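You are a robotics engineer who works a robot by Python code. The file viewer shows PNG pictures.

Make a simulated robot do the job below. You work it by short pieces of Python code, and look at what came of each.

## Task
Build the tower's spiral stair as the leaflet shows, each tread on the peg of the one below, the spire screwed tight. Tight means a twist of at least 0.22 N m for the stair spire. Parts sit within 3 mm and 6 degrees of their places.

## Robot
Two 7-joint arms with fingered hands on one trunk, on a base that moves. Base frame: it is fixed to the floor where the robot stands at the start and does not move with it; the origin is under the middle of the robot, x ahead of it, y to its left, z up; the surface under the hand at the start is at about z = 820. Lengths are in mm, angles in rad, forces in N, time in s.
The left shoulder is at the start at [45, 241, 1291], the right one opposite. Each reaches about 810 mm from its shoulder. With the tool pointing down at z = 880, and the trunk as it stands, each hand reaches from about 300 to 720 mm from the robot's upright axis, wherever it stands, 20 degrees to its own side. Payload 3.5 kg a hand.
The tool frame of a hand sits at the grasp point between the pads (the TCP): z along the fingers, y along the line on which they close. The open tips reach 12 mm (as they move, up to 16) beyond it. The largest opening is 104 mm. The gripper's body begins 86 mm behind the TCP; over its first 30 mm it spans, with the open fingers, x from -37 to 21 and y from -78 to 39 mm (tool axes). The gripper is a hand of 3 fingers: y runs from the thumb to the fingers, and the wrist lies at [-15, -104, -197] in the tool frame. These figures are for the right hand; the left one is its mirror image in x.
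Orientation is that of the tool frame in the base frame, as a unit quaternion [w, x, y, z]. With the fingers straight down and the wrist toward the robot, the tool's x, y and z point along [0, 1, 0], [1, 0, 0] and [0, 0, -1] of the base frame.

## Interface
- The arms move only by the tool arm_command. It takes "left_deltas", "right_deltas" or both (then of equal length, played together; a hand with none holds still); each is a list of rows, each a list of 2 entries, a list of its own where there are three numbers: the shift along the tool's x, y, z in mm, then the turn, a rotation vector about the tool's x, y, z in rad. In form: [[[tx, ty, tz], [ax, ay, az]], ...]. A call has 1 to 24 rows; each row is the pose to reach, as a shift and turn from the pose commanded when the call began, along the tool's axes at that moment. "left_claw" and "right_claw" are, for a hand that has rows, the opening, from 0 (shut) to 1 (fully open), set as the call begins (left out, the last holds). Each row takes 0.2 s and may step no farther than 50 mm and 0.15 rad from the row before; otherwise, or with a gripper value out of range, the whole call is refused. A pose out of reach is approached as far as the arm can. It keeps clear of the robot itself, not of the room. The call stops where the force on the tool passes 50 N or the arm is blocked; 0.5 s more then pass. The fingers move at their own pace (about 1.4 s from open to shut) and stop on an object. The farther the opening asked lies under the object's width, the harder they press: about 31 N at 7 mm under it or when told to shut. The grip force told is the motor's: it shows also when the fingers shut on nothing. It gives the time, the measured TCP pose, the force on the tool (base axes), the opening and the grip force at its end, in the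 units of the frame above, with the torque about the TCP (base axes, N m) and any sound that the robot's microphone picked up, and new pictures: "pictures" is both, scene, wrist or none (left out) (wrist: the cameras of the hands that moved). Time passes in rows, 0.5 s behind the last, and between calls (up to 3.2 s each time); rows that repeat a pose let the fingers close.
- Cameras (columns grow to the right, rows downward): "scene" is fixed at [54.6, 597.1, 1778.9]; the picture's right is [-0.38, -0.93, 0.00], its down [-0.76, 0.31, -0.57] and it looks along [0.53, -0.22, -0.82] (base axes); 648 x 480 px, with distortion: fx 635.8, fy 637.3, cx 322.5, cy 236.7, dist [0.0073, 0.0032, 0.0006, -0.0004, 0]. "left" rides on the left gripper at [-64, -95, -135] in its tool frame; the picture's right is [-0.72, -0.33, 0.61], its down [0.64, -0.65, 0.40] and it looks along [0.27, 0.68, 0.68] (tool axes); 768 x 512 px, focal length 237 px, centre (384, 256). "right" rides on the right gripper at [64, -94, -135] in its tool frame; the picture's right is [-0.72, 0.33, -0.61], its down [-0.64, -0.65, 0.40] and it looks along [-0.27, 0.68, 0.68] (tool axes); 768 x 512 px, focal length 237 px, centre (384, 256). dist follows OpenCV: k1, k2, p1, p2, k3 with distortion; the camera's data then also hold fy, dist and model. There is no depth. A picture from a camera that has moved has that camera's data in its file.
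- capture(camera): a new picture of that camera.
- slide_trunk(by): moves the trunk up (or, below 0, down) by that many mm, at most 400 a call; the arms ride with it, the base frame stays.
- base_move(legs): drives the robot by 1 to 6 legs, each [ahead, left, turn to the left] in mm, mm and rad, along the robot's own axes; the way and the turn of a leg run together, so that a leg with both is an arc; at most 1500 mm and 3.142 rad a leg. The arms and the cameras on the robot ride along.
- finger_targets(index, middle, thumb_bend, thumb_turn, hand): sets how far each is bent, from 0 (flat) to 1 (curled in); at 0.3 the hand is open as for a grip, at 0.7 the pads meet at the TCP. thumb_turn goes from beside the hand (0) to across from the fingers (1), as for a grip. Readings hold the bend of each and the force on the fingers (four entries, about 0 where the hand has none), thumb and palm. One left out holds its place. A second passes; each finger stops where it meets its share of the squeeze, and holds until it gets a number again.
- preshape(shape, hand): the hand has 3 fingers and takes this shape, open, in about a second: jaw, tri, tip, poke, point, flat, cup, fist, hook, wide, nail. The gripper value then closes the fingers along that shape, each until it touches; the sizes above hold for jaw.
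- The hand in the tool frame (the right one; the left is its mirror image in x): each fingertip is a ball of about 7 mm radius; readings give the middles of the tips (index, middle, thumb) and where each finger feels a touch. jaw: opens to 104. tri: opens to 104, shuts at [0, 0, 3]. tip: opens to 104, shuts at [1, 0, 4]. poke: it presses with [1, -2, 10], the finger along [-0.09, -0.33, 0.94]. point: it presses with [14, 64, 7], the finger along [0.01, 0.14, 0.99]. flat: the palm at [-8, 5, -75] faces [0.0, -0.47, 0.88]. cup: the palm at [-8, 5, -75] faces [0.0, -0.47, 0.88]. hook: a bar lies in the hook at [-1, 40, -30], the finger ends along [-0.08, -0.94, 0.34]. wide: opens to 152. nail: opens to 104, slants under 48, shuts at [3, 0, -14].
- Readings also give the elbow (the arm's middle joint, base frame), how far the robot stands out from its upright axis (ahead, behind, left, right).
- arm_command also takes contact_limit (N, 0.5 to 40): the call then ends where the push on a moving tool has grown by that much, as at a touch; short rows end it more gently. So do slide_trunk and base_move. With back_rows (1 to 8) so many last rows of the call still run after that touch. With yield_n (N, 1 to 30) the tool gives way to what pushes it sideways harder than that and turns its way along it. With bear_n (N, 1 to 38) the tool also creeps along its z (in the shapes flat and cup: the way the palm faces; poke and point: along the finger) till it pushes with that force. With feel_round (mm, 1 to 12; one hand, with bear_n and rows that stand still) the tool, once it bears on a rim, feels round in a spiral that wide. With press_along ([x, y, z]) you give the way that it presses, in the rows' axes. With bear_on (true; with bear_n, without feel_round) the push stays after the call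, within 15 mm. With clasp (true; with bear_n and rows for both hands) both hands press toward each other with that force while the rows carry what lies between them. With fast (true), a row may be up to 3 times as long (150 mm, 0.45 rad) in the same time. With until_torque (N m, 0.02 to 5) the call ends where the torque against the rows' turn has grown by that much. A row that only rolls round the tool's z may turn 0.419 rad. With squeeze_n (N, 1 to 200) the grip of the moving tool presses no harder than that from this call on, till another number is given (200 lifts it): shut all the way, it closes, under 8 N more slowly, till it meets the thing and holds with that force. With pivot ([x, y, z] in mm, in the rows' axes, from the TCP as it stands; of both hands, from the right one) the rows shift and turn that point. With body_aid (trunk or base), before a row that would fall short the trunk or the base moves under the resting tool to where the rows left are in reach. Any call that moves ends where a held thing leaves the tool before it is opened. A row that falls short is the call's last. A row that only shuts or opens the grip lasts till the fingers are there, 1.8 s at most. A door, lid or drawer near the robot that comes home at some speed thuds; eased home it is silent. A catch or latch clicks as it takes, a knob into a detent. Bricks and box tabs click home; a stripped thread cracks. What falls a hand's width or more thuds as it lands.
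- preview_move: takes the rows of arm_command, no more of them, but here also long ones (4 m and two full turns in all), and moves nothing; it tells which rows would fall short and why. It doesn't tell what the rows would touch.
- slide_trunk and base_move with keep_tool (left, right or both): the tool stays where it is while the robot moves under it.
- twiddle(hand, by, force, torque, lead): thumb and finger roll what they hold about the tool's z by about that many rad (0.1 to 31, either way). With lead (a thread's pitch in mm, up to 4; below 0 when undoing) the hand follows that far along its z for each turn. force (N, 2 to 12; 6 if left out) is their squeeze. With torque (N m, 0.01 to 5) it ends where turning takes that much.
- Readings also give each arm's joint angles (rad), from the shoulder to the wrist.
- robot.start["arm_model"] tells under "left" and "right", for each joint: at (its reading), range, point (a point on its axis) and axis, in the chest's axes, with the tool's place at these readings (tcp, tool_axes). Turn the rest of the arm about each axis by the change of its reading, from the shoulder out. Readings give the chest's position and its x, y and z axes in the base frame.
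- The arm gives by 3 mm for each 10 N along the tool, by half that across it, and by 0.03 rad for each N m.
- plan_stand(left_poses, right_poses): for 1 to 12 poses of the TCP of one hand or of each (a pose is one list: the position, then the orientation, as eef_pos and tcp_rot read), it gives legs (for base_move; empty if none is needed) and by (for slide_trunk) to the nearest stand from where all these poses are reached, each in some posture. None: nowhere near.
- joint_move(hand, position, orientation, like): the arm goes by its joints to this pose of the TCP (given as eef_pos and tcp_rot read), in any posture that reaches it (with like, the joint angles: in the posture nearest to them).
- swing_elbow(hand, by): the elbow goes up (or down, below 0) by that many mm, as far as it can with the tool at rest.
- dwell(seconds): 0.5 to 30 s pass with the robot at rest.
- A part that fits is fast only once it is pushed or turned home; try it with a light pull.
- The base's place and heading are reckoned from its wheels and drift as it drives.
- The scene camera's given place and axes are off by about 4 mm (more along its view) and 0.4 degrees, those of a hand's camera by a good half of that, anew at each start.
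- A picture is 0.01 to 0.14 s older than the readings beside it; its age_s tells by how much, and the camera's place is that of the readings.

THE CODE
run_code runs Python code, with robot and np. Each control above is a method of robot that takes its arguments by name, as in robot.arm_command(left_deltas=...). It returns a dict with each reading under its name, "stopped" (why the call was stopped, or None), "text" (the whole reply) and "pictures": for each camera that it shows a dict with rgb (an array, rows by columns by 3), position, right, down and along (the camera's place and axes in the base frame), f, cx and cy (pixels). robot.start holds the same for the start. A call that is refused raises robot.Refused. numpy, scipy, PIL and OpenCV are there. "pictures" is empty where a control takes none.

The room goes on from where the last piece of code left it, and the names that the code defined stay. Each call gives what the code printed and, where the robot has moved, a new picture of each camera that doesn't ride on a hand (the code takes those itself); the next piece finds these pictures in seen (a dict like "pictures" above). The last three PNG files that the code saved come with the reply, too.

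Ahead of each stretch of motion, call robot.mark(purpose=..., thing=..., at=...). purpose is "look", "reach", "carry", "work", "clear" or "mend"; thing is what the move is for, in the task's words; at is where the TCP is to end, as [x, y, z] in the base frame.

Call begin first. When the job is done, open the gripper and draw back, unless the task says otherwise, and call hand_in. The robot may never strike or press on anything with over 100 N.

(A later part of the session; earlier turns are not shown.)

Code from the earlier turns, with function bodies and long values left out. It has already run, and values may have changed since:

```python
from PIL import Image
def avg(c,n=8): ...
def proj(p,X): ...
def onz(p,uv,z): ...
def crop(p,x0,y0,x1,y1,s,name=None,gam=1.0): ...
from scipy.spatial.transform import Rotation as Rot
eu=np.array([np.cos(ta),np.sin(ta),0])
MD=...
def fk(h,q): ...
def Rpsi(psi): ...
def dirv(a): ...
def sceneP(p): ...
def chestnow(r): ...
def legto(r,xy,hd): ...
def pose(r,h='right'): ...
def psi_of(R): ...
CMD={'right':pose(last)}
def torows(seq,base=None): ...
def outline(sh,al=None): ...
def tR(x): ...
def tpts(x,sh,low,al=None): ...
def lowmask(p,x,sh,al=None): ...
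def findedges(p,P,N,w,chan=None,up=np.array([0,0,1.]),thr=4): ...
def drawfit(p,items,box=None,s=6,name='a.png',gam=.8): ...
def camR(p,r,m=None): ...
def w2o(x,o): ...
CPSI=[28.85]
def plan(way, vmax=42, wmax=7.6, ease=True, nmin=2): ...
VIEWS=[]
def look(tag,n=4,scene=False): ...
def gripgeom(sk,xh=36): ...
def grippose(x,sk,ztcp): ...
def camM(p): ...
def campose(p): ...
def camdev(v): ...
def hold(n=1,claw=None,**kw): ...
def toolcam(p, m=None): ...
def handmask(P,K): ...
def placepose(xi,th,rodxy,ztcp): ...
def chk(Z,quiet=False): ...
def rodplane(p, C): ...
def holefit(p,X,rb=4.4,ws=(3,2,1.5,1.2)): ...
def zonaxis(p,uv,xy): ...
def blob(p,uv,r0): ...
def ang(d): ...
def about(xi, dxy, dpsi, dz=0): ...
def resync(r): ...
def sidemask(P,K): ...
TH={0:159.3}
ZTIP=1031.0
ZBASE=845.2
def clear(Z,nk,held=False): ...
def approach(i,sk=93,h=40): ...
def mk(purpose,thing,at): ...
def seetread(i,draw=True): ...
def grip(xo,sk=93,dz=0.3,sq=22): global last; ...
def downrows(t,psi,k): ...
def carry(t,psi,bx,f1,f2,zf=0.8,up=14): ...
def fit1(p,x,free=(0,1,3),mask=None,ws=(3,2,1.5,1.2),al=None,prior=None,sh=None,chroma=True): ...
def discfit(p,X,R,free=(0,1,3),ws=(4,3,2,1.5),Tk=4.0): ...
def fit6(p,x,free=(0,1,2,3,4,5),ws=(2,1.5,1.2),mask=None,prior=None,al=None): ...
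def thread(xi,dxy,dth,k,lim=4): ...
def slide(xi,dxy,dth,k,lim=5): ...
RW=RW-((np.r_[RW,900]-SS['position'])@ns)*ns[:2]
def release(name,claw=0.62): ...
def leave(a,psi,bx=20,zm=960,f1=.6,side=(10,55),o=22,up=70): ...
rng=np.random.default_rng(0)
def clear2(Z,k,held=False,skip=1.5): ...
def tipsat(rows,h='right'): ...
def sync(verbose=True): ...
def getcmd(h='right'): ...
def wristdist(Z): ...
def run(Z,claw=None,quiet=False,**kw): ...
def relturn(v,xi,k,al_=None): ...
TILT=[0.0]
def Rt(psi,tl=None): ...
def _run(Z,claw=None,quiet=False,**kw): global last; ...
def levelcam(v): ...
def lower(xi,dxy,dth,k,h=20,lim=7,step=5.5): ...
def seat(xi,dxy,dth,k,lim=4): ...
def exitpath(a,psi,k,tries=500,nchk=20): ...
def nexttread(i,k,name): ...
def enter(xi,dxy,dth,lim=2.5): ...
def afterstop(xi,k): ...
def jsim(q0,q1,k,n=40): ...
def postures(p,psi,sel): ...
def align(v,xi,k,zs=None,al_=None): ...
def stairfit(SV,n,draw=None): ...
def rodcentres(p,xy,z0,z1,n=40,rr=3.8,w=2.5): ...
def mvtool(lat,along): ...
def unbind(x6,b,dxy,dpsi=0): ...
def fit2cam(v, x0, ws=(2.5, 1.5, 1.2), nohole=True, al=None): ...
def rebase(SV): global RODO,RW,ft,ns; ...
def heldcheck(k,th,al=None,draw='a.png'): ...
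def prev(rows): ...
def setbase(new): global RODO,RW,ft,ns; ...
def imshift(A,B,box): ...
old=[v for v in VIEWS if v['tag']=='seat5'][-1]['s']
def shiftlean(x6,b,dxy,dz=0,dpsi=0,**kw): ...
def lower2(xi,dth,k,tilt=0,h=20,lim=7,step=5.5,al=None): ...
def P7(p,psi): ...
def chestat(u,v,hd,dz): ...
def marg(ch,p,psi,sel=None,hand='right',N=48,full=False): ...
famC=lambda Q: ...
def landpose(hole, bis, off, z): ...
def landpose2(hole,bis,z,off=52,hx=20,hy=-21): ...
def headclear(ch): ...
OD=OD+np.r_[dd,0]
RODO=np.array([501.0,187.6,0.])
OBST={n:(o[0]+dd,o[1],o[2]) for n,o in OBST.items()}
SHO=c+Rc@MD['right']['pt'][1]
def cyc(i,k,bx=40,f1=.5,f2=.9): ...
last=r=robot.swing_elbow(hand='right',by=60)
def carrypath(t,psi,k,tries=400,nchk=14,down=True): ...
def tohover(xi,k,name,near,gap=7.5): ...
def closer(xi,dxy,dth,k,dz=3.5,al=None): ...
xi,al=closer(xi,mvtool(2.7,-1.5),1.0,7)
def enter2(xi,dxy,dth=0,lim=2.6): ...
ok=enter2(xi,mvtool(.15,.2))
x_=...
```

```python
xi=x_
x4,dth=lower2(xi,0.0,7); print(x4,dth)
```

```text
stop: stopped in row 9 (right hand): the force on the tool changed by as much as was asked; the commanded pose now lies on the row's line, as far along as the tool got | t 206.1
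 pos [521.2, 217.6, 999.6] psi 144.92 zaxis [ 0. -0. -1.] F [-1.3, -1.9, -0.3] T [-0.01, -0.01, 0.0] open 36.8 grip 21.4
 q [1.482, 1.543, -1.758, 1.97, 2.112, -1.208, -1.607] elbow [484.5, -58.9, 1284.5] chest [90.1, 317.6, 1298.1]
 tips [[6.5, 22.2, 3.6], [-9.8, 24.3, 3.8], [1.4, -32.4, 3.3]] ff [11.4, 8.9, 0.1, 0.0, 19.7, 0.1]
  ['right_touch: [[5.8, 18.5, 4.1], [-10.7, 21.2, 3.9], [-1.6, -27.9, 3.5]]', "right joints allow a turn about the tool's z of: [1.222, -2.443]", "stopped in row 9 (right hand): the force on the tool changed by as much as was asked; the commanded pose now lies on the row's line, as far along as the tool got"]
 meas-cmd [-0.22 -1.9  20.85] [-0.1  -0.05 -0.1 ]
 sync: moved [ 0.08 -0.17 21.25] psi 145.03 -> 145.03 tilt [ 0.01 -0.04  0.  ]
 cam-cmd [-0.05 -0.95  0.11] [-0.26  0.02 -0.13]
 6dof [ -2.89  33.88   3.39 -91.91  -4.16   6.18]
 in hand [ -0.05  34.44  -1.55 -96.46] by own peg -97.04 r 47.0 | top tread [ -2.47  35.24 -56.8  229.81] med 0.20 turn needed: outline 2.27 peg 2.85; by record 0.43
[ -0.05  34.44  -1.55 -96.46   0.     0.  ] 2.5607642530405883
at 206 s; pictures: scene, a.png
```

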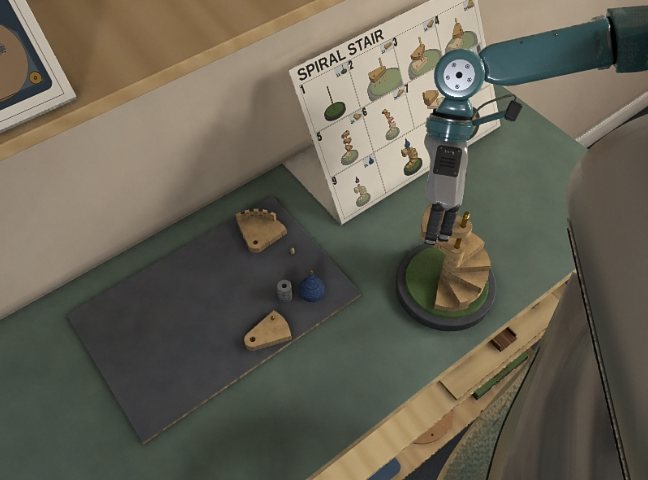

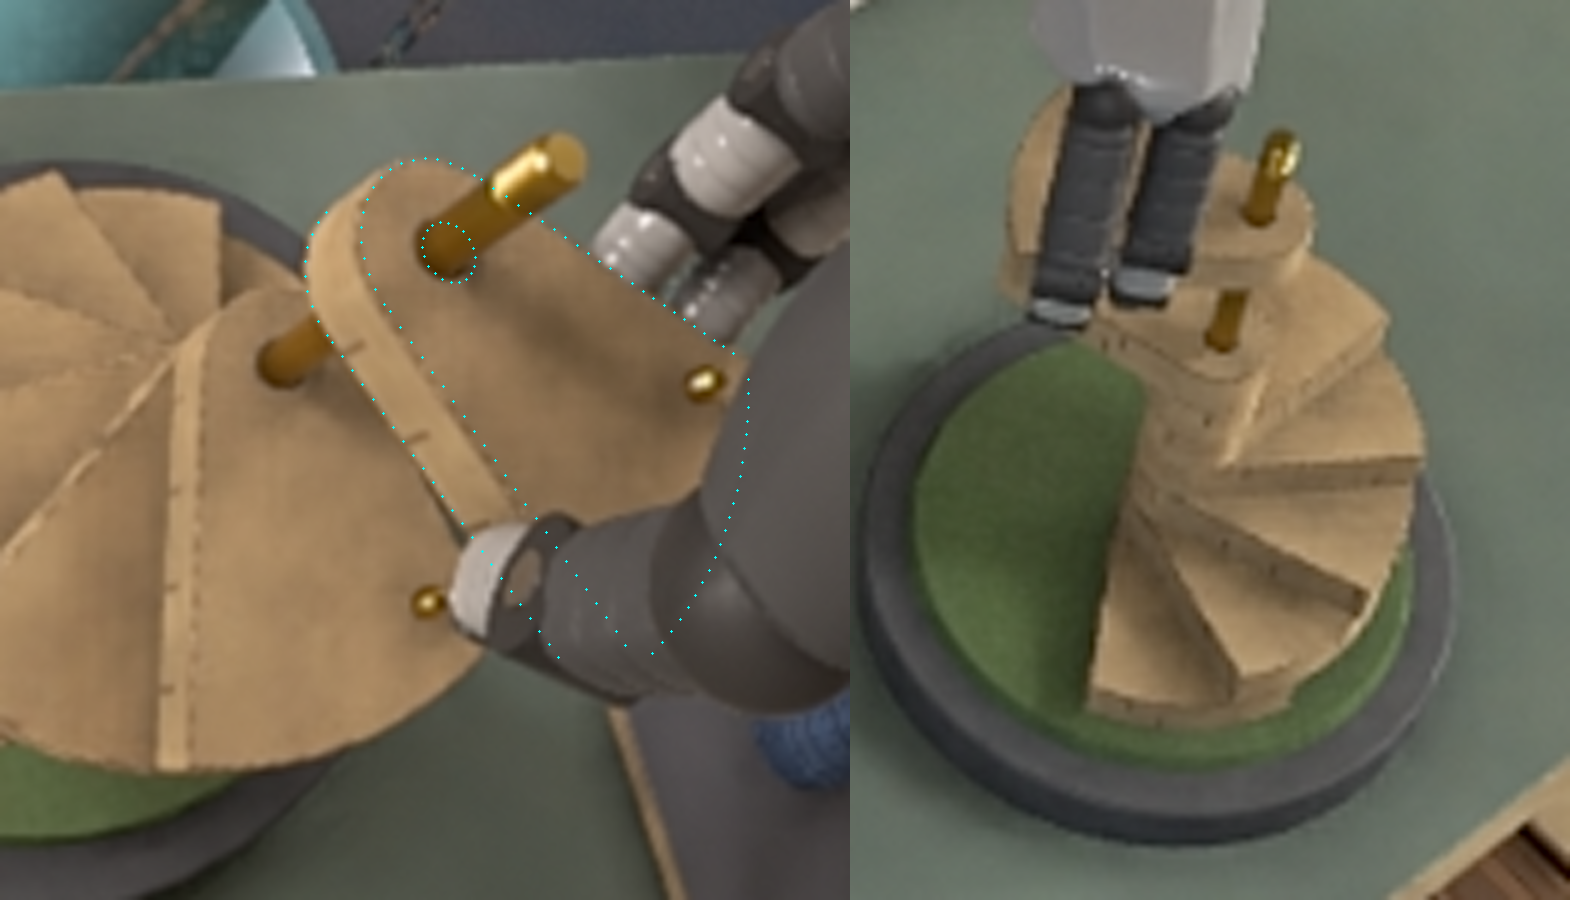

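```python
v=VIEWS[-1]; SV=sceneP(v['s']); print('disc',imshift(old,SV,(468,295,498,330)),'tip',imshift(old,SV,(461,211,472,221)))
pt=toolcam(v['p'])
for st_ in ([-0.8,34.4,-1,-95.5,0,0],[-0.8,34.4,0,-95.5,-1.5,2]):
    x6,inf=fit6(pt,st_,ws=(2,1.5,1.2),mask=lambda P,K:handmask(P,K)&(K!=4)); print(x6,inf['med'],inf['n'])
# how the hub and the own peg moved in the hand picture since the hover
for tag in ('near7','ent7'):
    w_=[q for q in VIEWS if q['tag']==tag][-1]['p']
    print(tag,'hub rim',imshift(w_,v['p'],(308,268,326,296))[:2],'peg',imshift(w_,v['p'],(384,295,398,308))[:2],'side mark',imshift(w_,v['p'],(327,306,340,318))[:2])
print('px per mm up',proj(pt,np.array([[-.8,34.4,1.],[-.8,34.4,0],[.2,34.4,0],[-.8,35.4,0]])))
```

```text
disc [ 0.07 -0.03  1.01 -2.19] tip [-0.32  0.12  0.85  1.81]
[ -2.53  34.29   2.9  -93.69  -4.45   3.25] 0.207087569993003 61
[ -2.75  33.74   3.09 -91.42  -3.8    7.  ] 0.1829059893764271 64
near7 hub rim [0.36 0.7 ] peg [-0.02  0.64] side mark [0.02 0.28]
ent7 hub rim [ 0.66 -0.18] peg [-0.03  0.61] side mark [-0.01 -0.93]
px per mm up [[338.65 273.57]
 [337.97 274.06]
 [338.62 273.07]
 [336.88 273.18]]
at 206 s; pictures: none, as the robot has not moved
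```

```python
def pegturn(v,xi,k):
    pl,T=levelcam(v); cz=v['cmd'][0][2]; psi_=psi_of(v['cmd'][1]); ztop=ZBASE+14*k
    for dz in (0,-1.5):
        H=np.r_[xi[:2],ztop-cz+dz]; u,_=blob(pl,proj(pl,H+48*dirv(TH[k-1]+18-psi_)+[0,0,3])[0],3.6); P=onz(pl,u,H[2]+3.3)
        print(' lower peg',u,'angle in hand %.2f r %.1f -> tread should be at %.2f'%(ang(P-H),np.hypot(*(P-H)[:2]),ang(P-H)+18))
    return u
for tag,xx in (('near7',[-1.0,34.9]),('ent7',[-1.0,34.5]),('low7',[-1.0,34.4])):
    w_=[q for q in VIEWS if q['tag']==tag][-1]; print(tag); pegturn(w_,xx,7)
    pl,T=levelcam(w_); H=np.r_[xx,0.]; u,_=blob(pl,proj(pl,H+48*dirv(-95.6+18)+[0,0,3])[0],4.4); P=onz(pl,u,3.3); print(' own',ang(P-H)-18,np.hypot(*(P-H)[:2]))
```

```text
near7
 lower peg [311.51 352.32] angle in hand -116.27 r 47.9 -> tread should be at -98.27
 lower peg [311.51 352.32] angle in hand -115.55 r 48.1 -> tread should be at -97.55
 own -96.46764530545721 46.46364848756468
ent7
 lower peg [317.98 349.99] angle in hand -116.03 r 47.6 -> tread should be at -98.03
 lower peg [317.98 349.99] angle in hand -115.25 r 47.8 -> tread should be at -97.25
 own -96.4388625787774 46.43083405305118
low7
 lower peg [335.17 345.06] angle in hand -116.06 r 47.7 -> tread should be at -98.06
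 lower peg [335.17 345.06] angle in hand -115.15 r 48.0 -> tread should be at -97.15
 own -97.07486279717658 46.069196016160795
at 206 s; pictures: none, as the robot has not moved
```

```python
def seat2(xi,dxy,dth,k,lim=5,al=None,step=5.):
    t,psi=about(xi,dxy,dth); zs=ZBASE+14*(k+1)-xi[2]; z0=t[2]; p0,ps0=CMD['right'][0].copy(),CPSI[0]
    n=max(2,int(np.ceil((z0-zs-8)/step)))
    Z=[np.r_[p0[:2]+(t-p0)[:2]*min(1,i/2),z0+(zs+8-z0)*i/n,ps0+(psi-ps0)*min(1,i/3 if n>2 else i/2)] for i in range(1,n+1)]+[np.r_[t[:2],z,psi] for z in np.linspace(zs+6.5,zs-3.5,8)]
    r=run(np.array(Z),contact_limit=lim)
    print(' seat expected %.1f, now %.1f'%(zs,r['right_eef_pos'][2]))
    v=look(f'seat{k}',scene=True); camdev(v)
    a=crop(v['p'],250,225,420,405,5); b=crop(v['s'],395,190,515,340,6,None,.8)
    Image.fromarray(np.hstack([a,b])).save('a.png')
    return r
xi=np.array([-.9,34.3,-.3,-96.2,0,0])
r=seat2(xi,[-.4,-.45],1.0,7)
```

```text
stop: stopped in row 3 (right hand): the force on the tool changed by as much as was asked; the commanded pose now lies on the row's line, as far along as the tool got | t 207.1
 pos [520.3, 219.4, 994.6] psi 145.54 zaxis [-0.   -0.01 -1.  ] F [-1.4, -1.9, 0.0] T [-0.01, 0.03, 0.01] open 37.0 grip 20.5
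 q [1.468, 1.532, -1.758, 1.963, 2.107, -1.201, -1.618] elbow [486.5, -56.3, 1283.8] chest [90.2, 317.6, 1298.1]
 tips [[6.5, 22.2, 3.6], [-10.1, 24.9, 2.6], [1.4, -32.4, 3.3]] ff [11.0, 10.0, 0.0, 0.0, 20.8, 0.1]
  ['right_touch: [[6.5, 17.9, 3.9], [-10.8, 19.5, 3.6], [-1.7, -28.1, 2.6]]', "right joints allow a turn about the tool's z of: [1.222, -2.443]", "stopped in row 3 (right hand): the force on the tool changed by as much as was asked; the commanded pose now lies on the row's line, as far along as the tool got"]
 meas-cmd [-0.3   0.19 40.6 ] [-0.31  0.09 -0.49]
 sync: moved [-0.18 -0.04 41.  ] psi 146.03 -> 145.70 tilt [-0.01  0.04  0.  ]
 seat expected 957.5, now 994.6
 cam-cmd [ 0.75 -0.26  0.48] [-0.24 -0.11 -0.27]
at 207 s; pictures: scene, a.png
```

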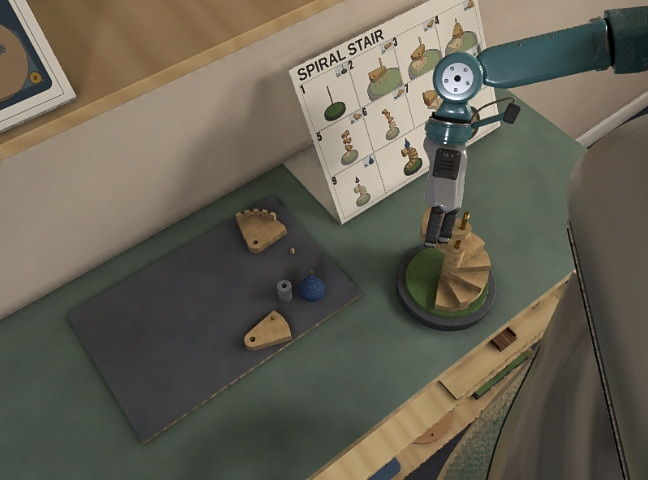

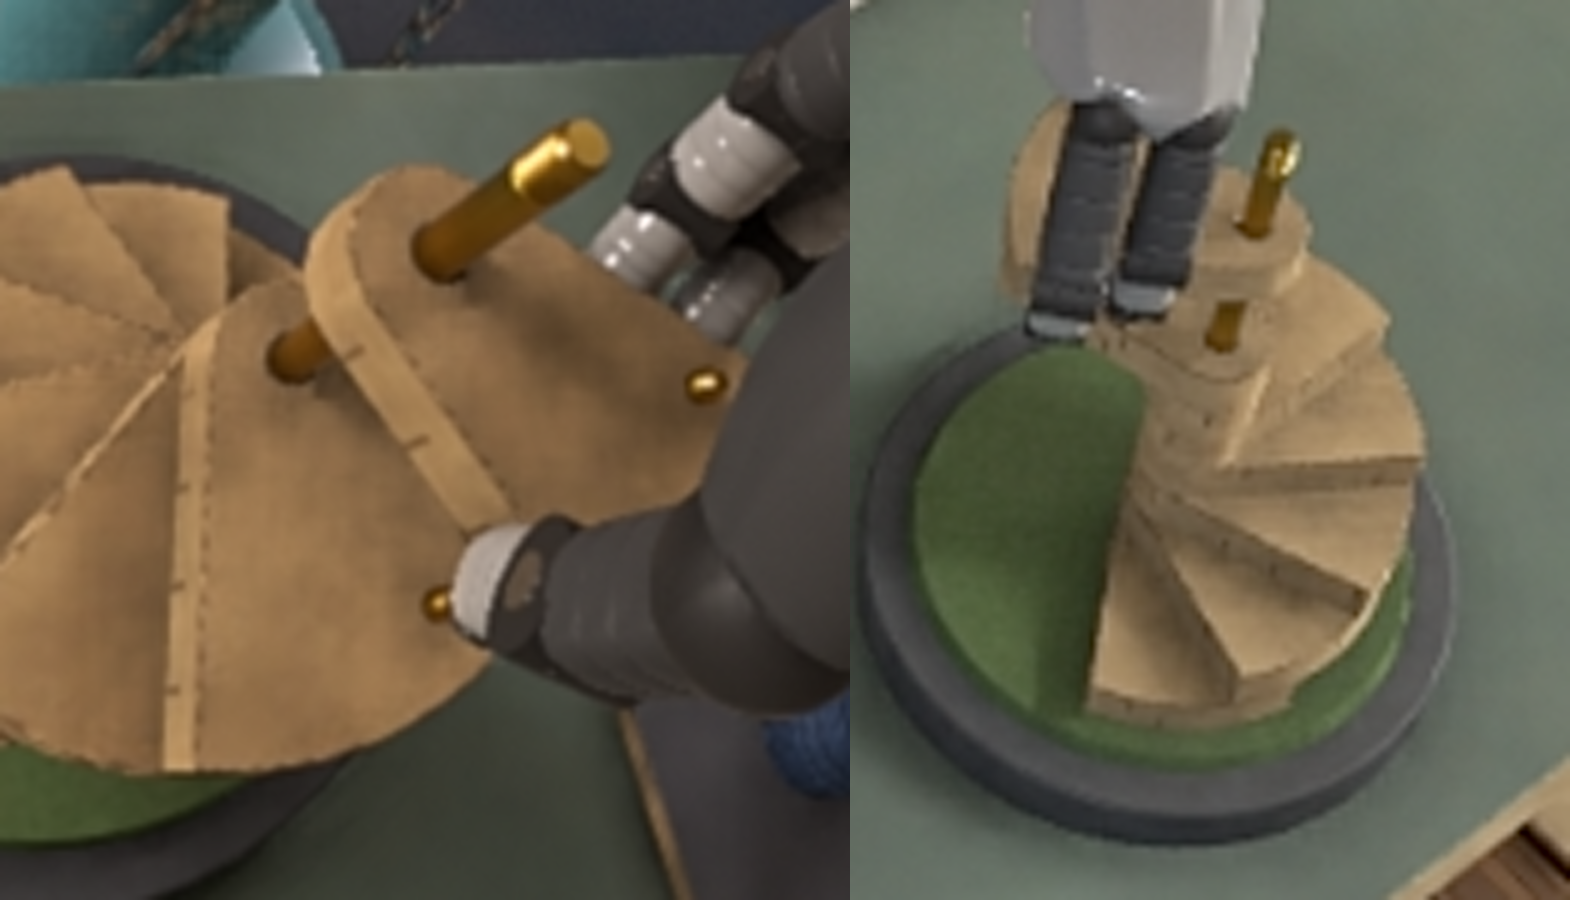

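```python
xi=np.array([-.9,33.6,-.5,-96.2,0,0])
t,psi=about(xi,Rpsi(CPSI[0])[:2,0]*1.3,0.3); z0=t[2]
Z=[np.r_[t[:2],z0+.3,psi]]+[np.r_[t[:2],z,psi] for z in np.linspace(z0-1.5,970,8)]+[np.r_[t[:2],970,psi]]
r=run(np.array(Z),contact_limit=6)
v=look('low7b',scene=True); camdev(v); x4,dth=relturn(v,xi,7)
Image.fromarray(np.hstack([crop(v['p'],250,225,420,405,5),crop(v['s'],395,190,515,340,6,None,.8)])).save('a.png')
```

```text
stop: None | t 209.3
 pos [520.7, 218.5, 971.7] psi 145.95 zaxis [ 0.  0. -1.] F [0.5, -0.1, -0.6] T [-0.04, -0.01, -0.01] open 37.0 grip 21.0
 q [1.415, 1.508, -1.785, 1.934, 2.101, -1.138, -1.677] elbow [489.3, -50.2, 1278.8] chest [90.5, 317.8, 1298.1]
 tips [[6.5, 22.2, 3.6], [-10.1, 24.9, 2.6], [-0.1, -31.5, 2.4]] ff [11.1, 9.8, 0.1, 0.0, 20.2, 0.0]
  ['right_touch: [[4.9, 16.6, 4.5], [-11.0, 19.7, 3.3], [-0.4, -28.0, 3.3]]', "right joints allow a turn about the tool's z of: [1.047, -2.443]"]
 meas-cmd [1.16 0.31 1.7 ] [ 0.16 -0.05 -0.05]
 cam-cmd [ 0.9   0.46 -0.54] [ 0.09 -0.27 -0.09]
 in hand [ -1.88  33.72  -0.5  -94.85] by own peg -95.36 r 46.7 | top tread [ -2.53  34.39 -26.8  227.73] med 0.30 turn needed: outline -1.42 peg -0.91; by record -2.15
at 209 s; pictures: scene, a.png
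```

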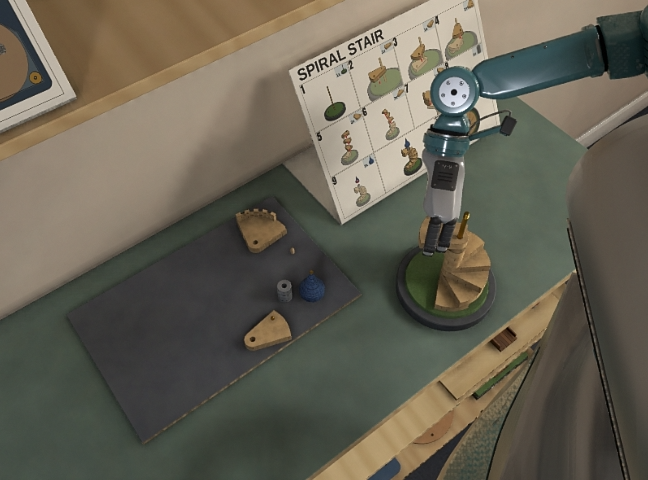

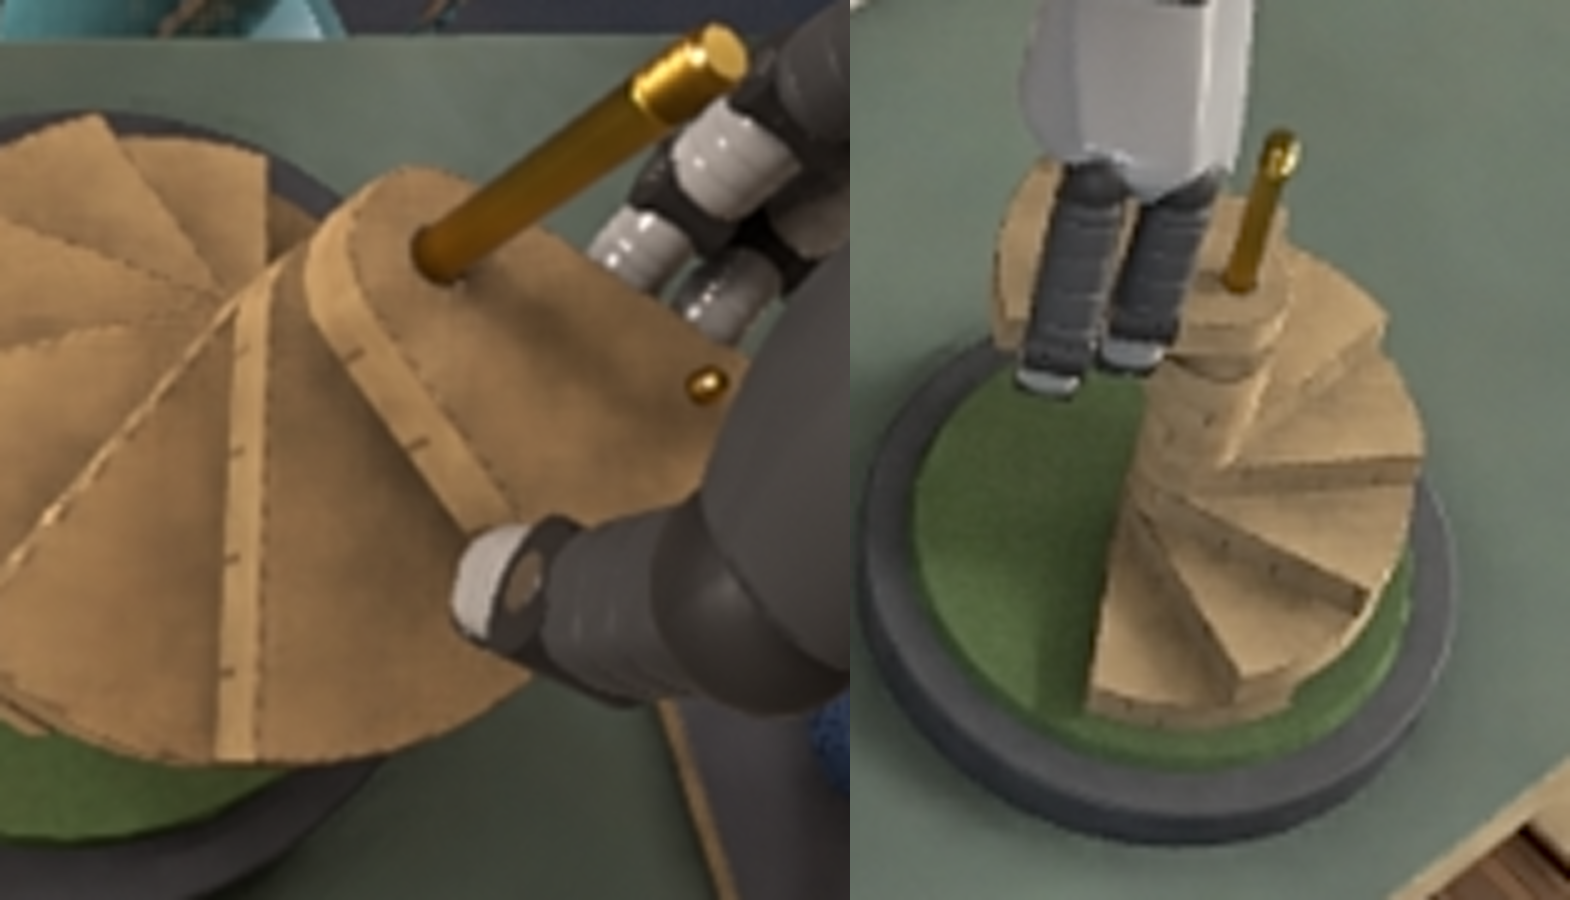

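```python
r=seat2(x4,[0,0],-1.1,7,lim=4.5)
heldcheck(7,409.5,draw='b.png')
```

```text
stop: None | t 211.6
 pos [519.5, 218.7, 954.9] psi 145.28 zaxis [-0.  0. -1.] F [-0.7, -0.4, 2.9] T [-0.05, 0.06, -0.01] open 36.8 grip 21.2
 q [1.384, 1.491, -1.799, 1.911, 2.101, -1.096, -1.696] elbow [490.1, -48.1, 1280.1] chest [90.3, 317.8, 1298.2]
 tips [[6.1, 20.6, 4.1], [-10.1, 24.9, 2.6], [-0.1, -31.5, 2.4]] ff [11.3, 9.5, 0.0, 0.1, 20.2, 0.1]
  ['right_touch: [[5.6, 17.3, 4.0], [-11.1, 19.9, 3.5], [-0.8, -28.1, 3.1]]', "right joints allow a turn about the tool's z of: [1.047, -2.443]"]
 meas-cmd [-0.59  0.85  0.7 ] [0.1  0.05 0.38]
 seat expected 957.7, now 954.9
 cam-cmd [ 1.33 -0.04  2.8 ] [ 0.18 -0.19  0.27]
held by scene [501.72 193.44 953.6  417.22] nominal z 952.6 med 0.30 n 47
 peg angle 49.91 r 47.65
at 212 s; pictures: scene, a.png, b.png
```

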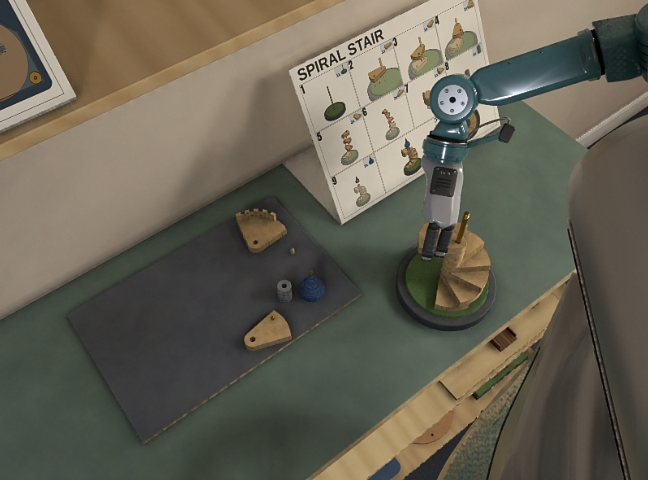

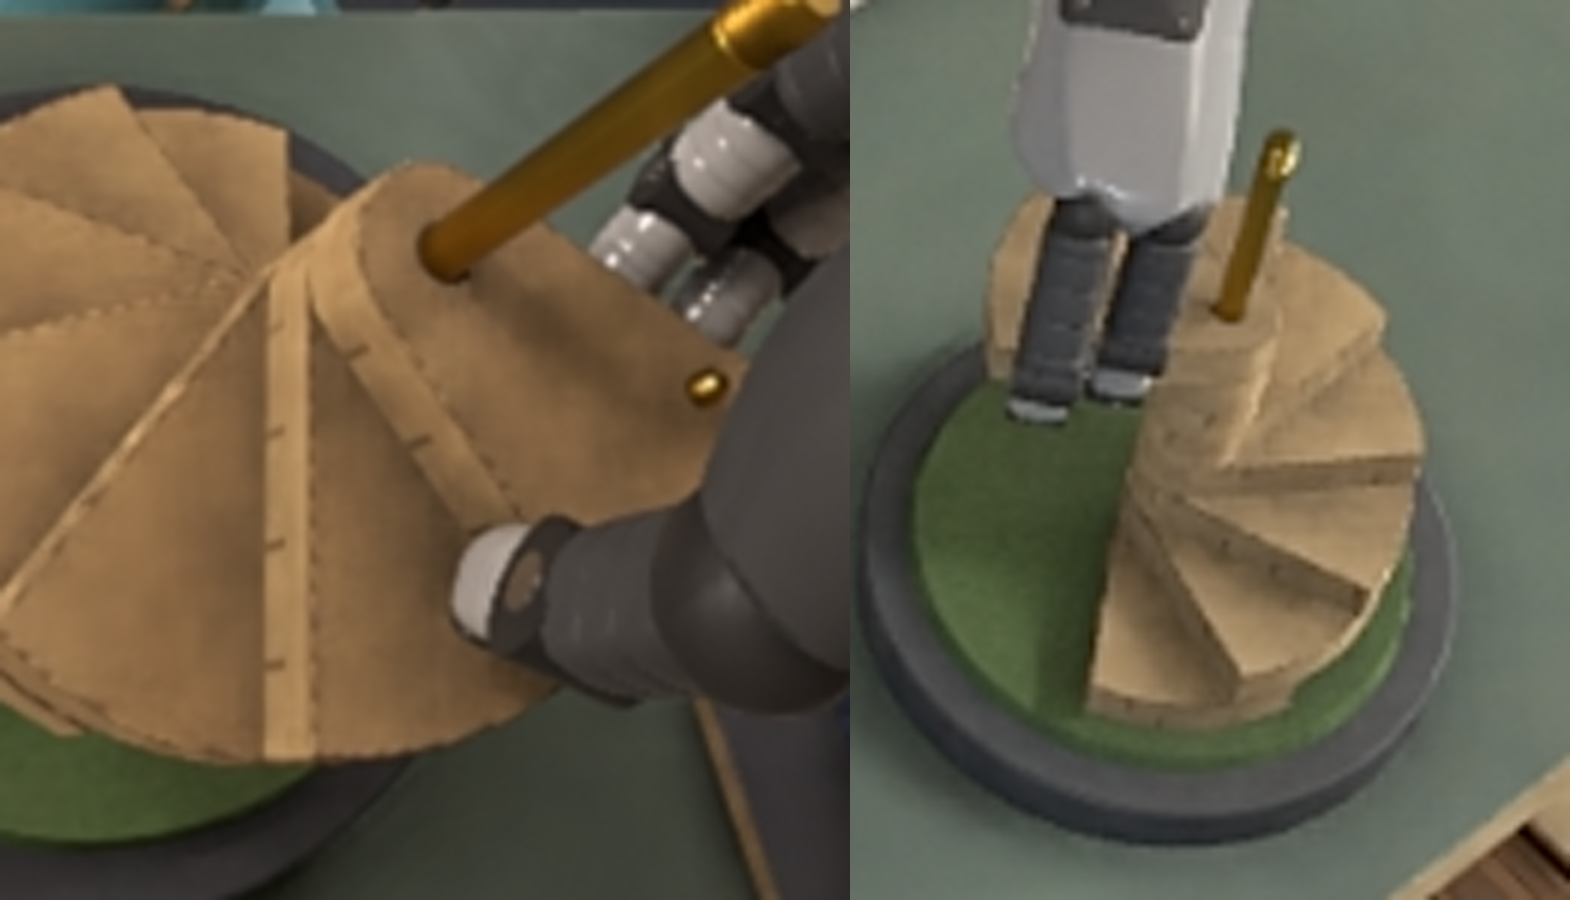

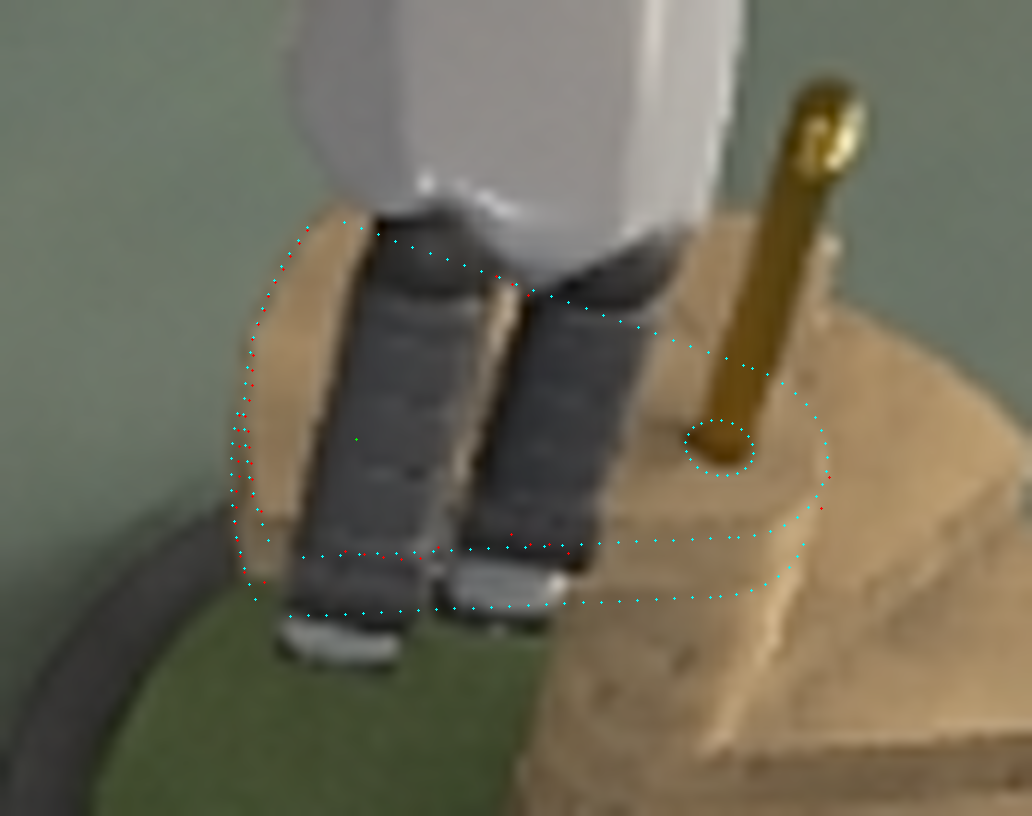

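```python
def dls(q,rows,start,r=None,hand='right',sub=4):
    c,Rc=chestnow(r or last); q=np.array(q,float); lo,hi=MD[hand]['lim'].T; out=[]; prev_=np.array(start,float)
    for x in rows:
        x=np.array(x[:4],float)
        for s in range(1,sub+1):
            y=prev_+(x-prev_)*s/sub; pt_=Rc.T@(y[:3]-c); Rt_=Rc.T@Rpsi(y[3])
            for it in range(3):
                p,R,pts,axs=fk(hand,q); J=np.vstack([np.cross(axs,p-pts).T/1000,axs.T])
                e=np.r_[(pt_-p)/1000,Rot.from_matrix(Rt_@R.T).as_rotvec()]
                q=np.clip(q+J.T@np.linalg.solve(J@J.T+1e-5*np.eye(6),e),lo,hi)
        prev_=x; p,R,pts,axs=fk(hand,q); out.append(np.r_[q,Rc@pts[3]+c,Rc@pts[5]+c])
    return np.array(out)
_sv=(CMD['right'],CPSI[0])
CMD['right']=(np.array([573.5,237.3,1035]),Rpsi(100)); CPSI[0]=100; a6,ps6=approach(6)
Zt=plan([(np.array([655,385,990.]),58),(a6+[-3,-12,27],ps6+2),(a6,ps6)]); CMD['right'],CPSI[0]=_sv
print(dls([0.843,1.705,-1.077,2.047,2.056,-0.805,-0.948],Zt,[573.5,237.3,1035,100])[-1],'real [0.988,0.356,-1.086,1.038,0.351,-1.134,1.166] 496 241 1129')
TH[7]=409.3
a,psi=approach(0); Z=exitpath(a,psi,8); print(Z)
o=dls(last['right_joint angles'],list(Z)+[np.r_[a-[0,0,40],psi]],np.r_[CMD['right'][0],CPSI[0]]); print(o[:,7:10].round()); print(o[-1,:7])
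```

```text
[   0.99    0.36   -1.11    1.04    0.36   -1.13    1.18  498.43  240.45 1132.55  597.79  496.4  1078.21] real [0.988,0.356,-1.086,1.038,0.351,-1.134,1.166] 496 241 1129
196 clear paths; taking cost 663 20 rows {'rod': 22, 'stair': 11, 'spire': 38, 'sleeve': 25, 'landing': 110, 'shelf': 89, 'leaf': 169} wrist 335
[[ 521.12  219.23  976.67  144.9     0.  ]
 [ 523.1   234.02  997.36  138.3     0.  ]
 [ 525.34  249.1  1000.91  130.88    0.  ]
 [ 530.26  264.71  999.    123.46    0.  ]
 [ 537.18  280.31  995.12  116.04    0.  ]
 [ 545.18  295.87  989.74  108.62    0.  ]
 [ 553.34  311.39  983.33  101.2     0.  ]
 [ 560.73  326.83  976.37   93.78    0.  ]
 [ 566.44  342.18  969.32   86.36    0.  ]
 [ 569.53  357.41  962.67   78.94    0.  ]
 [ 569.42  372.27  956.99   71.52    0.  ]
 [ 567.26  386.09  952.57   64.1     0.  ]
 [ 563.69  399.32  948.74   56.68    0.  ]
 [ 559.04  412.37  944.9    49.26    0.  ]
 [ 553.51  425.61  940.53   41.84    0.  ]
 [ 547.24  439.48  934.95   34.42    0.  ]
 [ 540.31  454.64  927.13   27.      0.  ]
 [ 532.75  472.42  914.93   19.58    0.  ]
 [ 526.99  488.42  894.43   14.52    0.  ]
 [ 525.35  493.21  881.     13.4     0.  ]]
[[ 488.  -53. 1282.]
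 [ 485.  -57. 1285.]
 [ 485.  -57. 1285.]
 [ 487.  -54. 1285.]
 [ 491.  -50. 1283.]
 [ 496.  -43. 1281.]
 [ 502.  -36. 1278.]
 [ 509.  -26. 1275.]
 [ 515.  -15. 1272.]
 [ 522.   -3. 1266.]
 [ 528.   10. 1258.]
 [ 534.   24. 1248.]
 [ 538.   40. 1238.]
 [ 543.   60. 1226.]
 [ 545.   82. 1214.]
 [ 546.  108. 1201.]
 [ 543.  136. 1186.]
 [ 536.  167. 1171.]
 [ 525.  192. 1155.]
 [ 520.  199. 1148.]
 [ 509.  203. 1131.]]
[ 1.01  0.5  -1.63  1.66  0.33 -1.45  1.88]
at 212 s; pictures: scene
```

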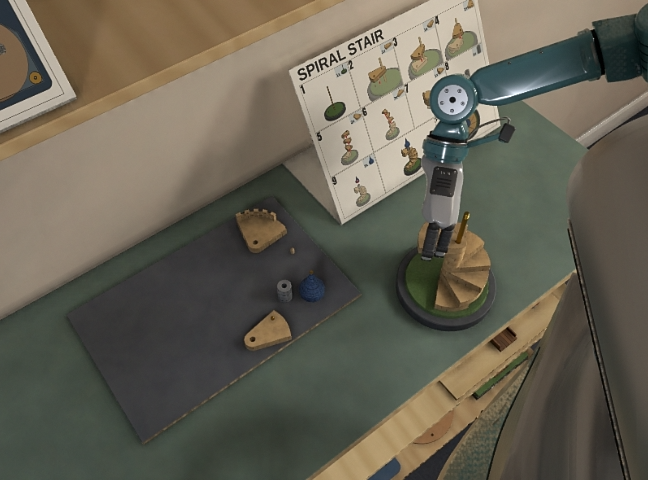

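```python
def exitpath(a,psi,k,tries=600,nchk=20,minob=30):
    g=CMD['right'][0]; p0=CPSI[0]; out=-Rpsi(p0)[:,0]; cands=[]
    for it in range(tries):
        o=rng.uniform(3,40); sd=rng.uniform(-45,45),rng.uniform(-10,60); up=rng.uniform(45,max(60,1085-g[2])); f0=rng.uniform(0,.2)
        m=(g+a)/2+[rng.uniform(-50,80),rng.uniform(-60,60),0]; m[2]=rng.uniform(950,1080); f1=rng.uniform(.35,.8)
        Z=plan([(g+out*2+[0,0,24],p0),(g+out*o+[sd[0],sd[1],up],p0+(psi-p0)*f0),(m,p0+(psi-p0)*f1),(a+(m-a)*[.08,.08,0]+[0,0,28],psi-(psi-p0)*.02),(a,psi)])
        wd=wristdist(Z)
        if wd.min()<300 or wd.max()>578: continue
        ZZ=np.vstack([np.r_[g,p0],Z]); D,Zf=clear2(ZZ,k)
        dist=np.linalg.norm(Zf[:,:3]-g,axis=1); need=np.minimum(22,5+dist*.1)
        if (D['rod']<need).any() or D['stair'].min()<4 or min(D[n_].min() for n_ in list(OBST)+['shelf','leaf'])<minob: continue
        L=np.linalg.norm(np.diff(ZZ[:,:3],axis=0),axis=1).sum(); acc=np.linalg.norm(np.diff(ZZ[:,:3],2,axis=0),axis=1).sum()
        cands.append((L+12*len(Z)+.7*acc+2*max(0,55-D['shelf'].min()),Z,{n_:int(d.min()) for n_,d in D.items()},int(wd.min())))
    cands.sort(key=lambda c:c[0])
    for c in cands[:nchk]:
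        if chk(c[1],True):
            print(len(cands),'clear paths; taking cost %d'%c[0],len(c[1]),'rows',c[2],'wrist',c[3]); Z=c[1]
            return np.hstack([Z,(TILT[0]*np.maximum(0,1-np.arange(1,len(Z)+1)/3))[:,None]])
    print('no path',len(cands))
    if cands: chk(cands[0][1])
def elbowclear(Z):
    o=dls(last['right_joint angles'],Z,np.r_[CMD['right'][0],CPSI[0]]); lo,hi=MD['right']['lim'].T; tip=np.r_[RODO[:2],ZTIP]
    def seg(A,B): d=B-A; s=np.clip(((tip-A)*d).sum(1)/(d*d).sum(1),0,1); return np.linalg.norm(A+s[:,None]*d-tip,axis=1)
    E,W=o[:,7:10],o[:,10:13]; S_=np.tile(SHO,(len(o),1))
    print(' rod tip to upper arm %.0f, forearm %.0f; least joint margin'%(seg(S_,E).min(),seg(E,W).min()),np.minimum(o[:,:7]-lo,hi-o[:,:7]).min(0).round(2),'elbow end',E[-1].round(),'max u %.0f'%(E@eu).max())
    return min(seg(S_,E).min(),seg(E,W).min())
a,psi=approach(0); Z=exitpath(a,psi,8)
if Z is not None and elbowclear(Z)>108:
    release('eighth tread')
    mk('reach','ninth tread',a-[0,0,40]); r=run(Z,claw=0.66)
    xo=seetread(0)
```

```text
no path 0
at 212 s; pictures: none, as the robot has not moved
```

```python
Z=exitpath(a,psi,8,minob=23)
if Z is not None and elbowclear(Z)>108:
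    release('eighth tread')
    mk('reach','ninth tread',a-[0,0,40]); r=run(Z,claw=0.66)
    xo=seetread(0)
    D,_=clear2(np.array([np.r_[a,psi]]*3+[np.r_[a-[0,0,40],psi]]),8); print({n:int(d.min()) for n,d in D.items()})
    crop(VIEWS[-1]['p'],200,200,620,512,3,'b.png')
```

```text
212 clear paths; taking cost 666 20 rows {'rod': 24, 'stair': 10, 'spire': 43, 'sleeve': 25, 'landing': 111, 'shelf': 84, 'leaf': 183} wrist 300
 rod tip to upper arm 125, forearm 122; least joint margin [1.51 0.93 0.79 0.25 0.74 0.47 1.12] elbow end [ 523.  202. 1154.] max u 566
 meas-cmd [ 1.21  0.35 -0.3 ] [ 0.15 -0.05  0.38]
 released: open 65.1 F [-0.1, -0.3, 0.5] [0.0, 0.1, 0.0, 0.0, 0.0, 0.0]
stop: None | t 217.4
 pos [525.1, 493.2, 882.4] psi 13.49 zaxis [-0. -0. -1.] F [1.1, -0.2, 0.1] T [0.01, 0.0, -0.03] open 68.9 grip 0.0
 q [1.1, 0.534, -1.634, 1.775, 0.41, -1.52, 1.876] elbow [520.8, 201.6, 1153.6] chest [90.5, 317.7, 1298.0]
 tips [[6.1, 41.0, 4.6], [-11.7, 41.1, 4.0], [-0.1, -41.7, 3.0]] ff [0.0, 0.0, 0.0, 0.1, 0.0, 0.0]
  ["right joints allow a turn about the tool's z of: [1.745, -1.396]"]
 meas-cmd [-0.25 -0.01  1.4 ] [-0.02  0.16  0.08]
 cam-cmd [-0.54 -0.12  1.45] [0.21 0.27 0.03]
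 tread [520.8  530.49 840.4  -79.73] diff [ 1.81  1.8  -0.3  -0.14] med 0.09 n 102
{'rod': 211, 'stair': 167, 'spire': 44, 'sleeve': 20, 'landing': 103, 'shelf': 245, 'leaf': 213}
at 217 s; pictures: scene, a.png, b.png
```

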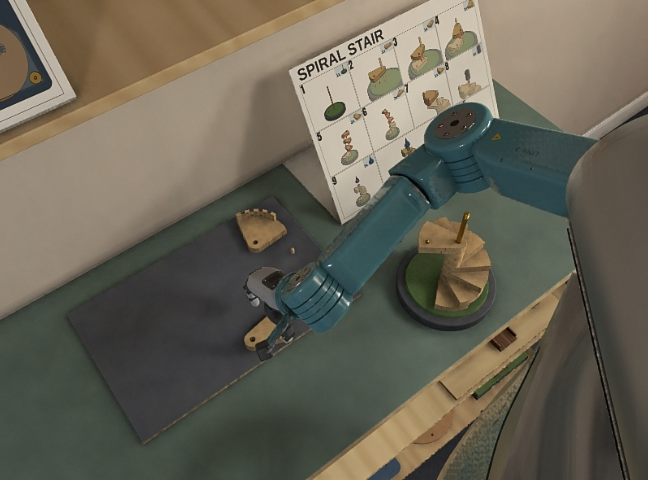

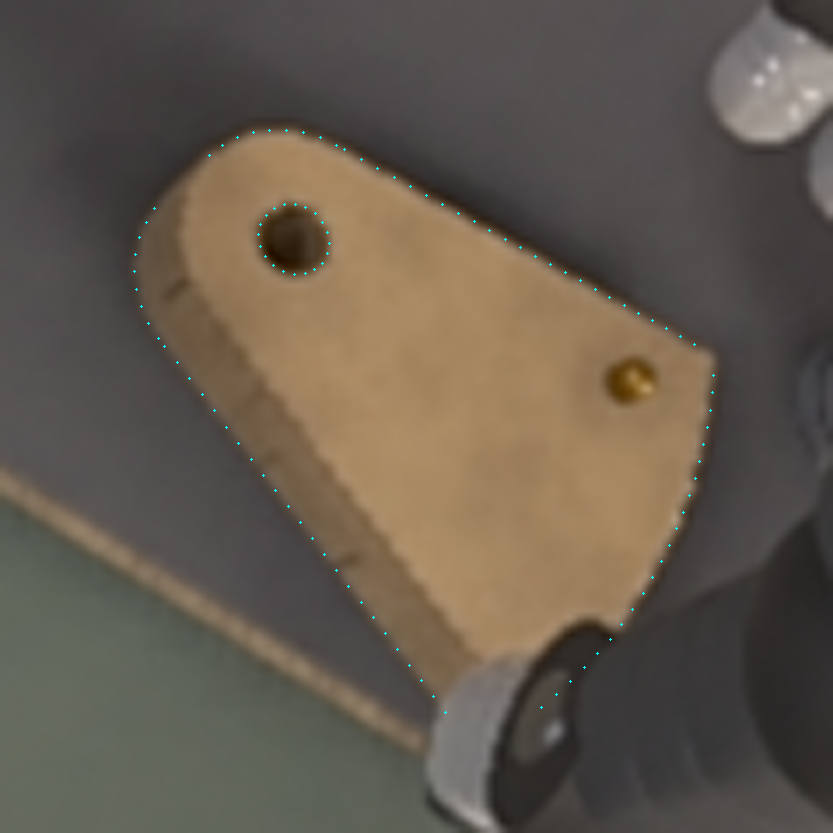

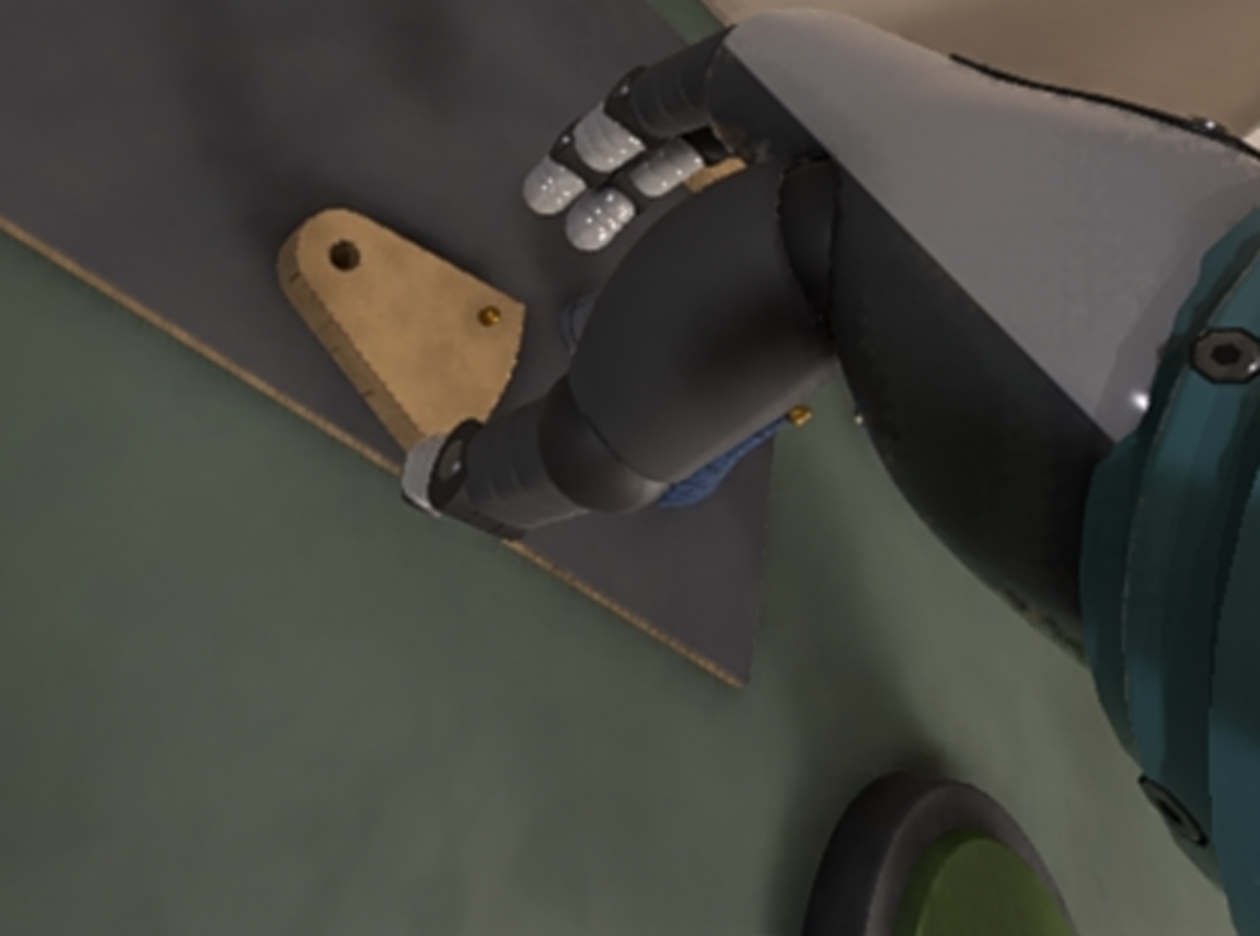

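```python
SV=sceneP(avg('scene',3)); print('disc',imshift(old,SV,(468,295,498,330)),'tip',imshift(old,SV,(461,211,472,221))); print(stairfit(SV,8))
x0=np.r_[RW,854.6+14*7,409.3]
xs,inf=fit6(SV,x0,(2,3),ws=(2.5,1.5,1.2),mask=lambda P,K:(K==0)|(K==1)); print(xs,inf['med'],inf['n'])
u,_=blob(SV,proj(SV,x0[:3]+48*dirv(409.3+18)+[0,0,3])[0],3); print(onz(SV,u,x0[2]+3.3)-x0[:3],ang(onz(SV,u,x0[2]+3.3)-x0[:3])-18)
xn,infn=fit6(SV,x0,(3,),ws=(1.5,),mask=lambda P,K:(K==0)|(K==1))
drawfit(SV,[(infn['uv'],(0,255,255)),(u[None],(0,255,0))],s=12)
c,Rc=chestnow(last); p,R,pts,axs=fk('right',last['right_joint angles']); E=Rc@pts[3]+c-OD[:3]; ax=Rc@axs[3]; print(E,ax)
e1=np.cross(ax,[1,0,0]); e1/=np.linalg.norm(e1); e2=np.cross(ax,e1); tt=np.linspace(0,6.3,40)[:,None]
it=[(proj(SV,E+h*ax+45*(np.cos(tt)*e1+np.sin(tt)*e2)),col) for h,col in ((45,(255,0,0)),(-45,(255,255,0)))]
drawfit(SV,it,box=[400,80,520,220],s=7,name='b.png');
```

```text
disc [ 0.01  0.02  1.   -2.11] tip [-0.24  0.37  0.87 -0.48]
[158.84 195.74 232.59 269.01 296.51 337.35 374.05 408.63]
[501.72 193.44 957.74 413.28   0.     0.  ] 0.29504475644170264 71
[17.6  43.85  3.3 ] 50.13613000699948
[ 527.48  209.89 1150.39] [0.37 0.39 0.84]
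at 217 s; pictures: a.png, b.png
```

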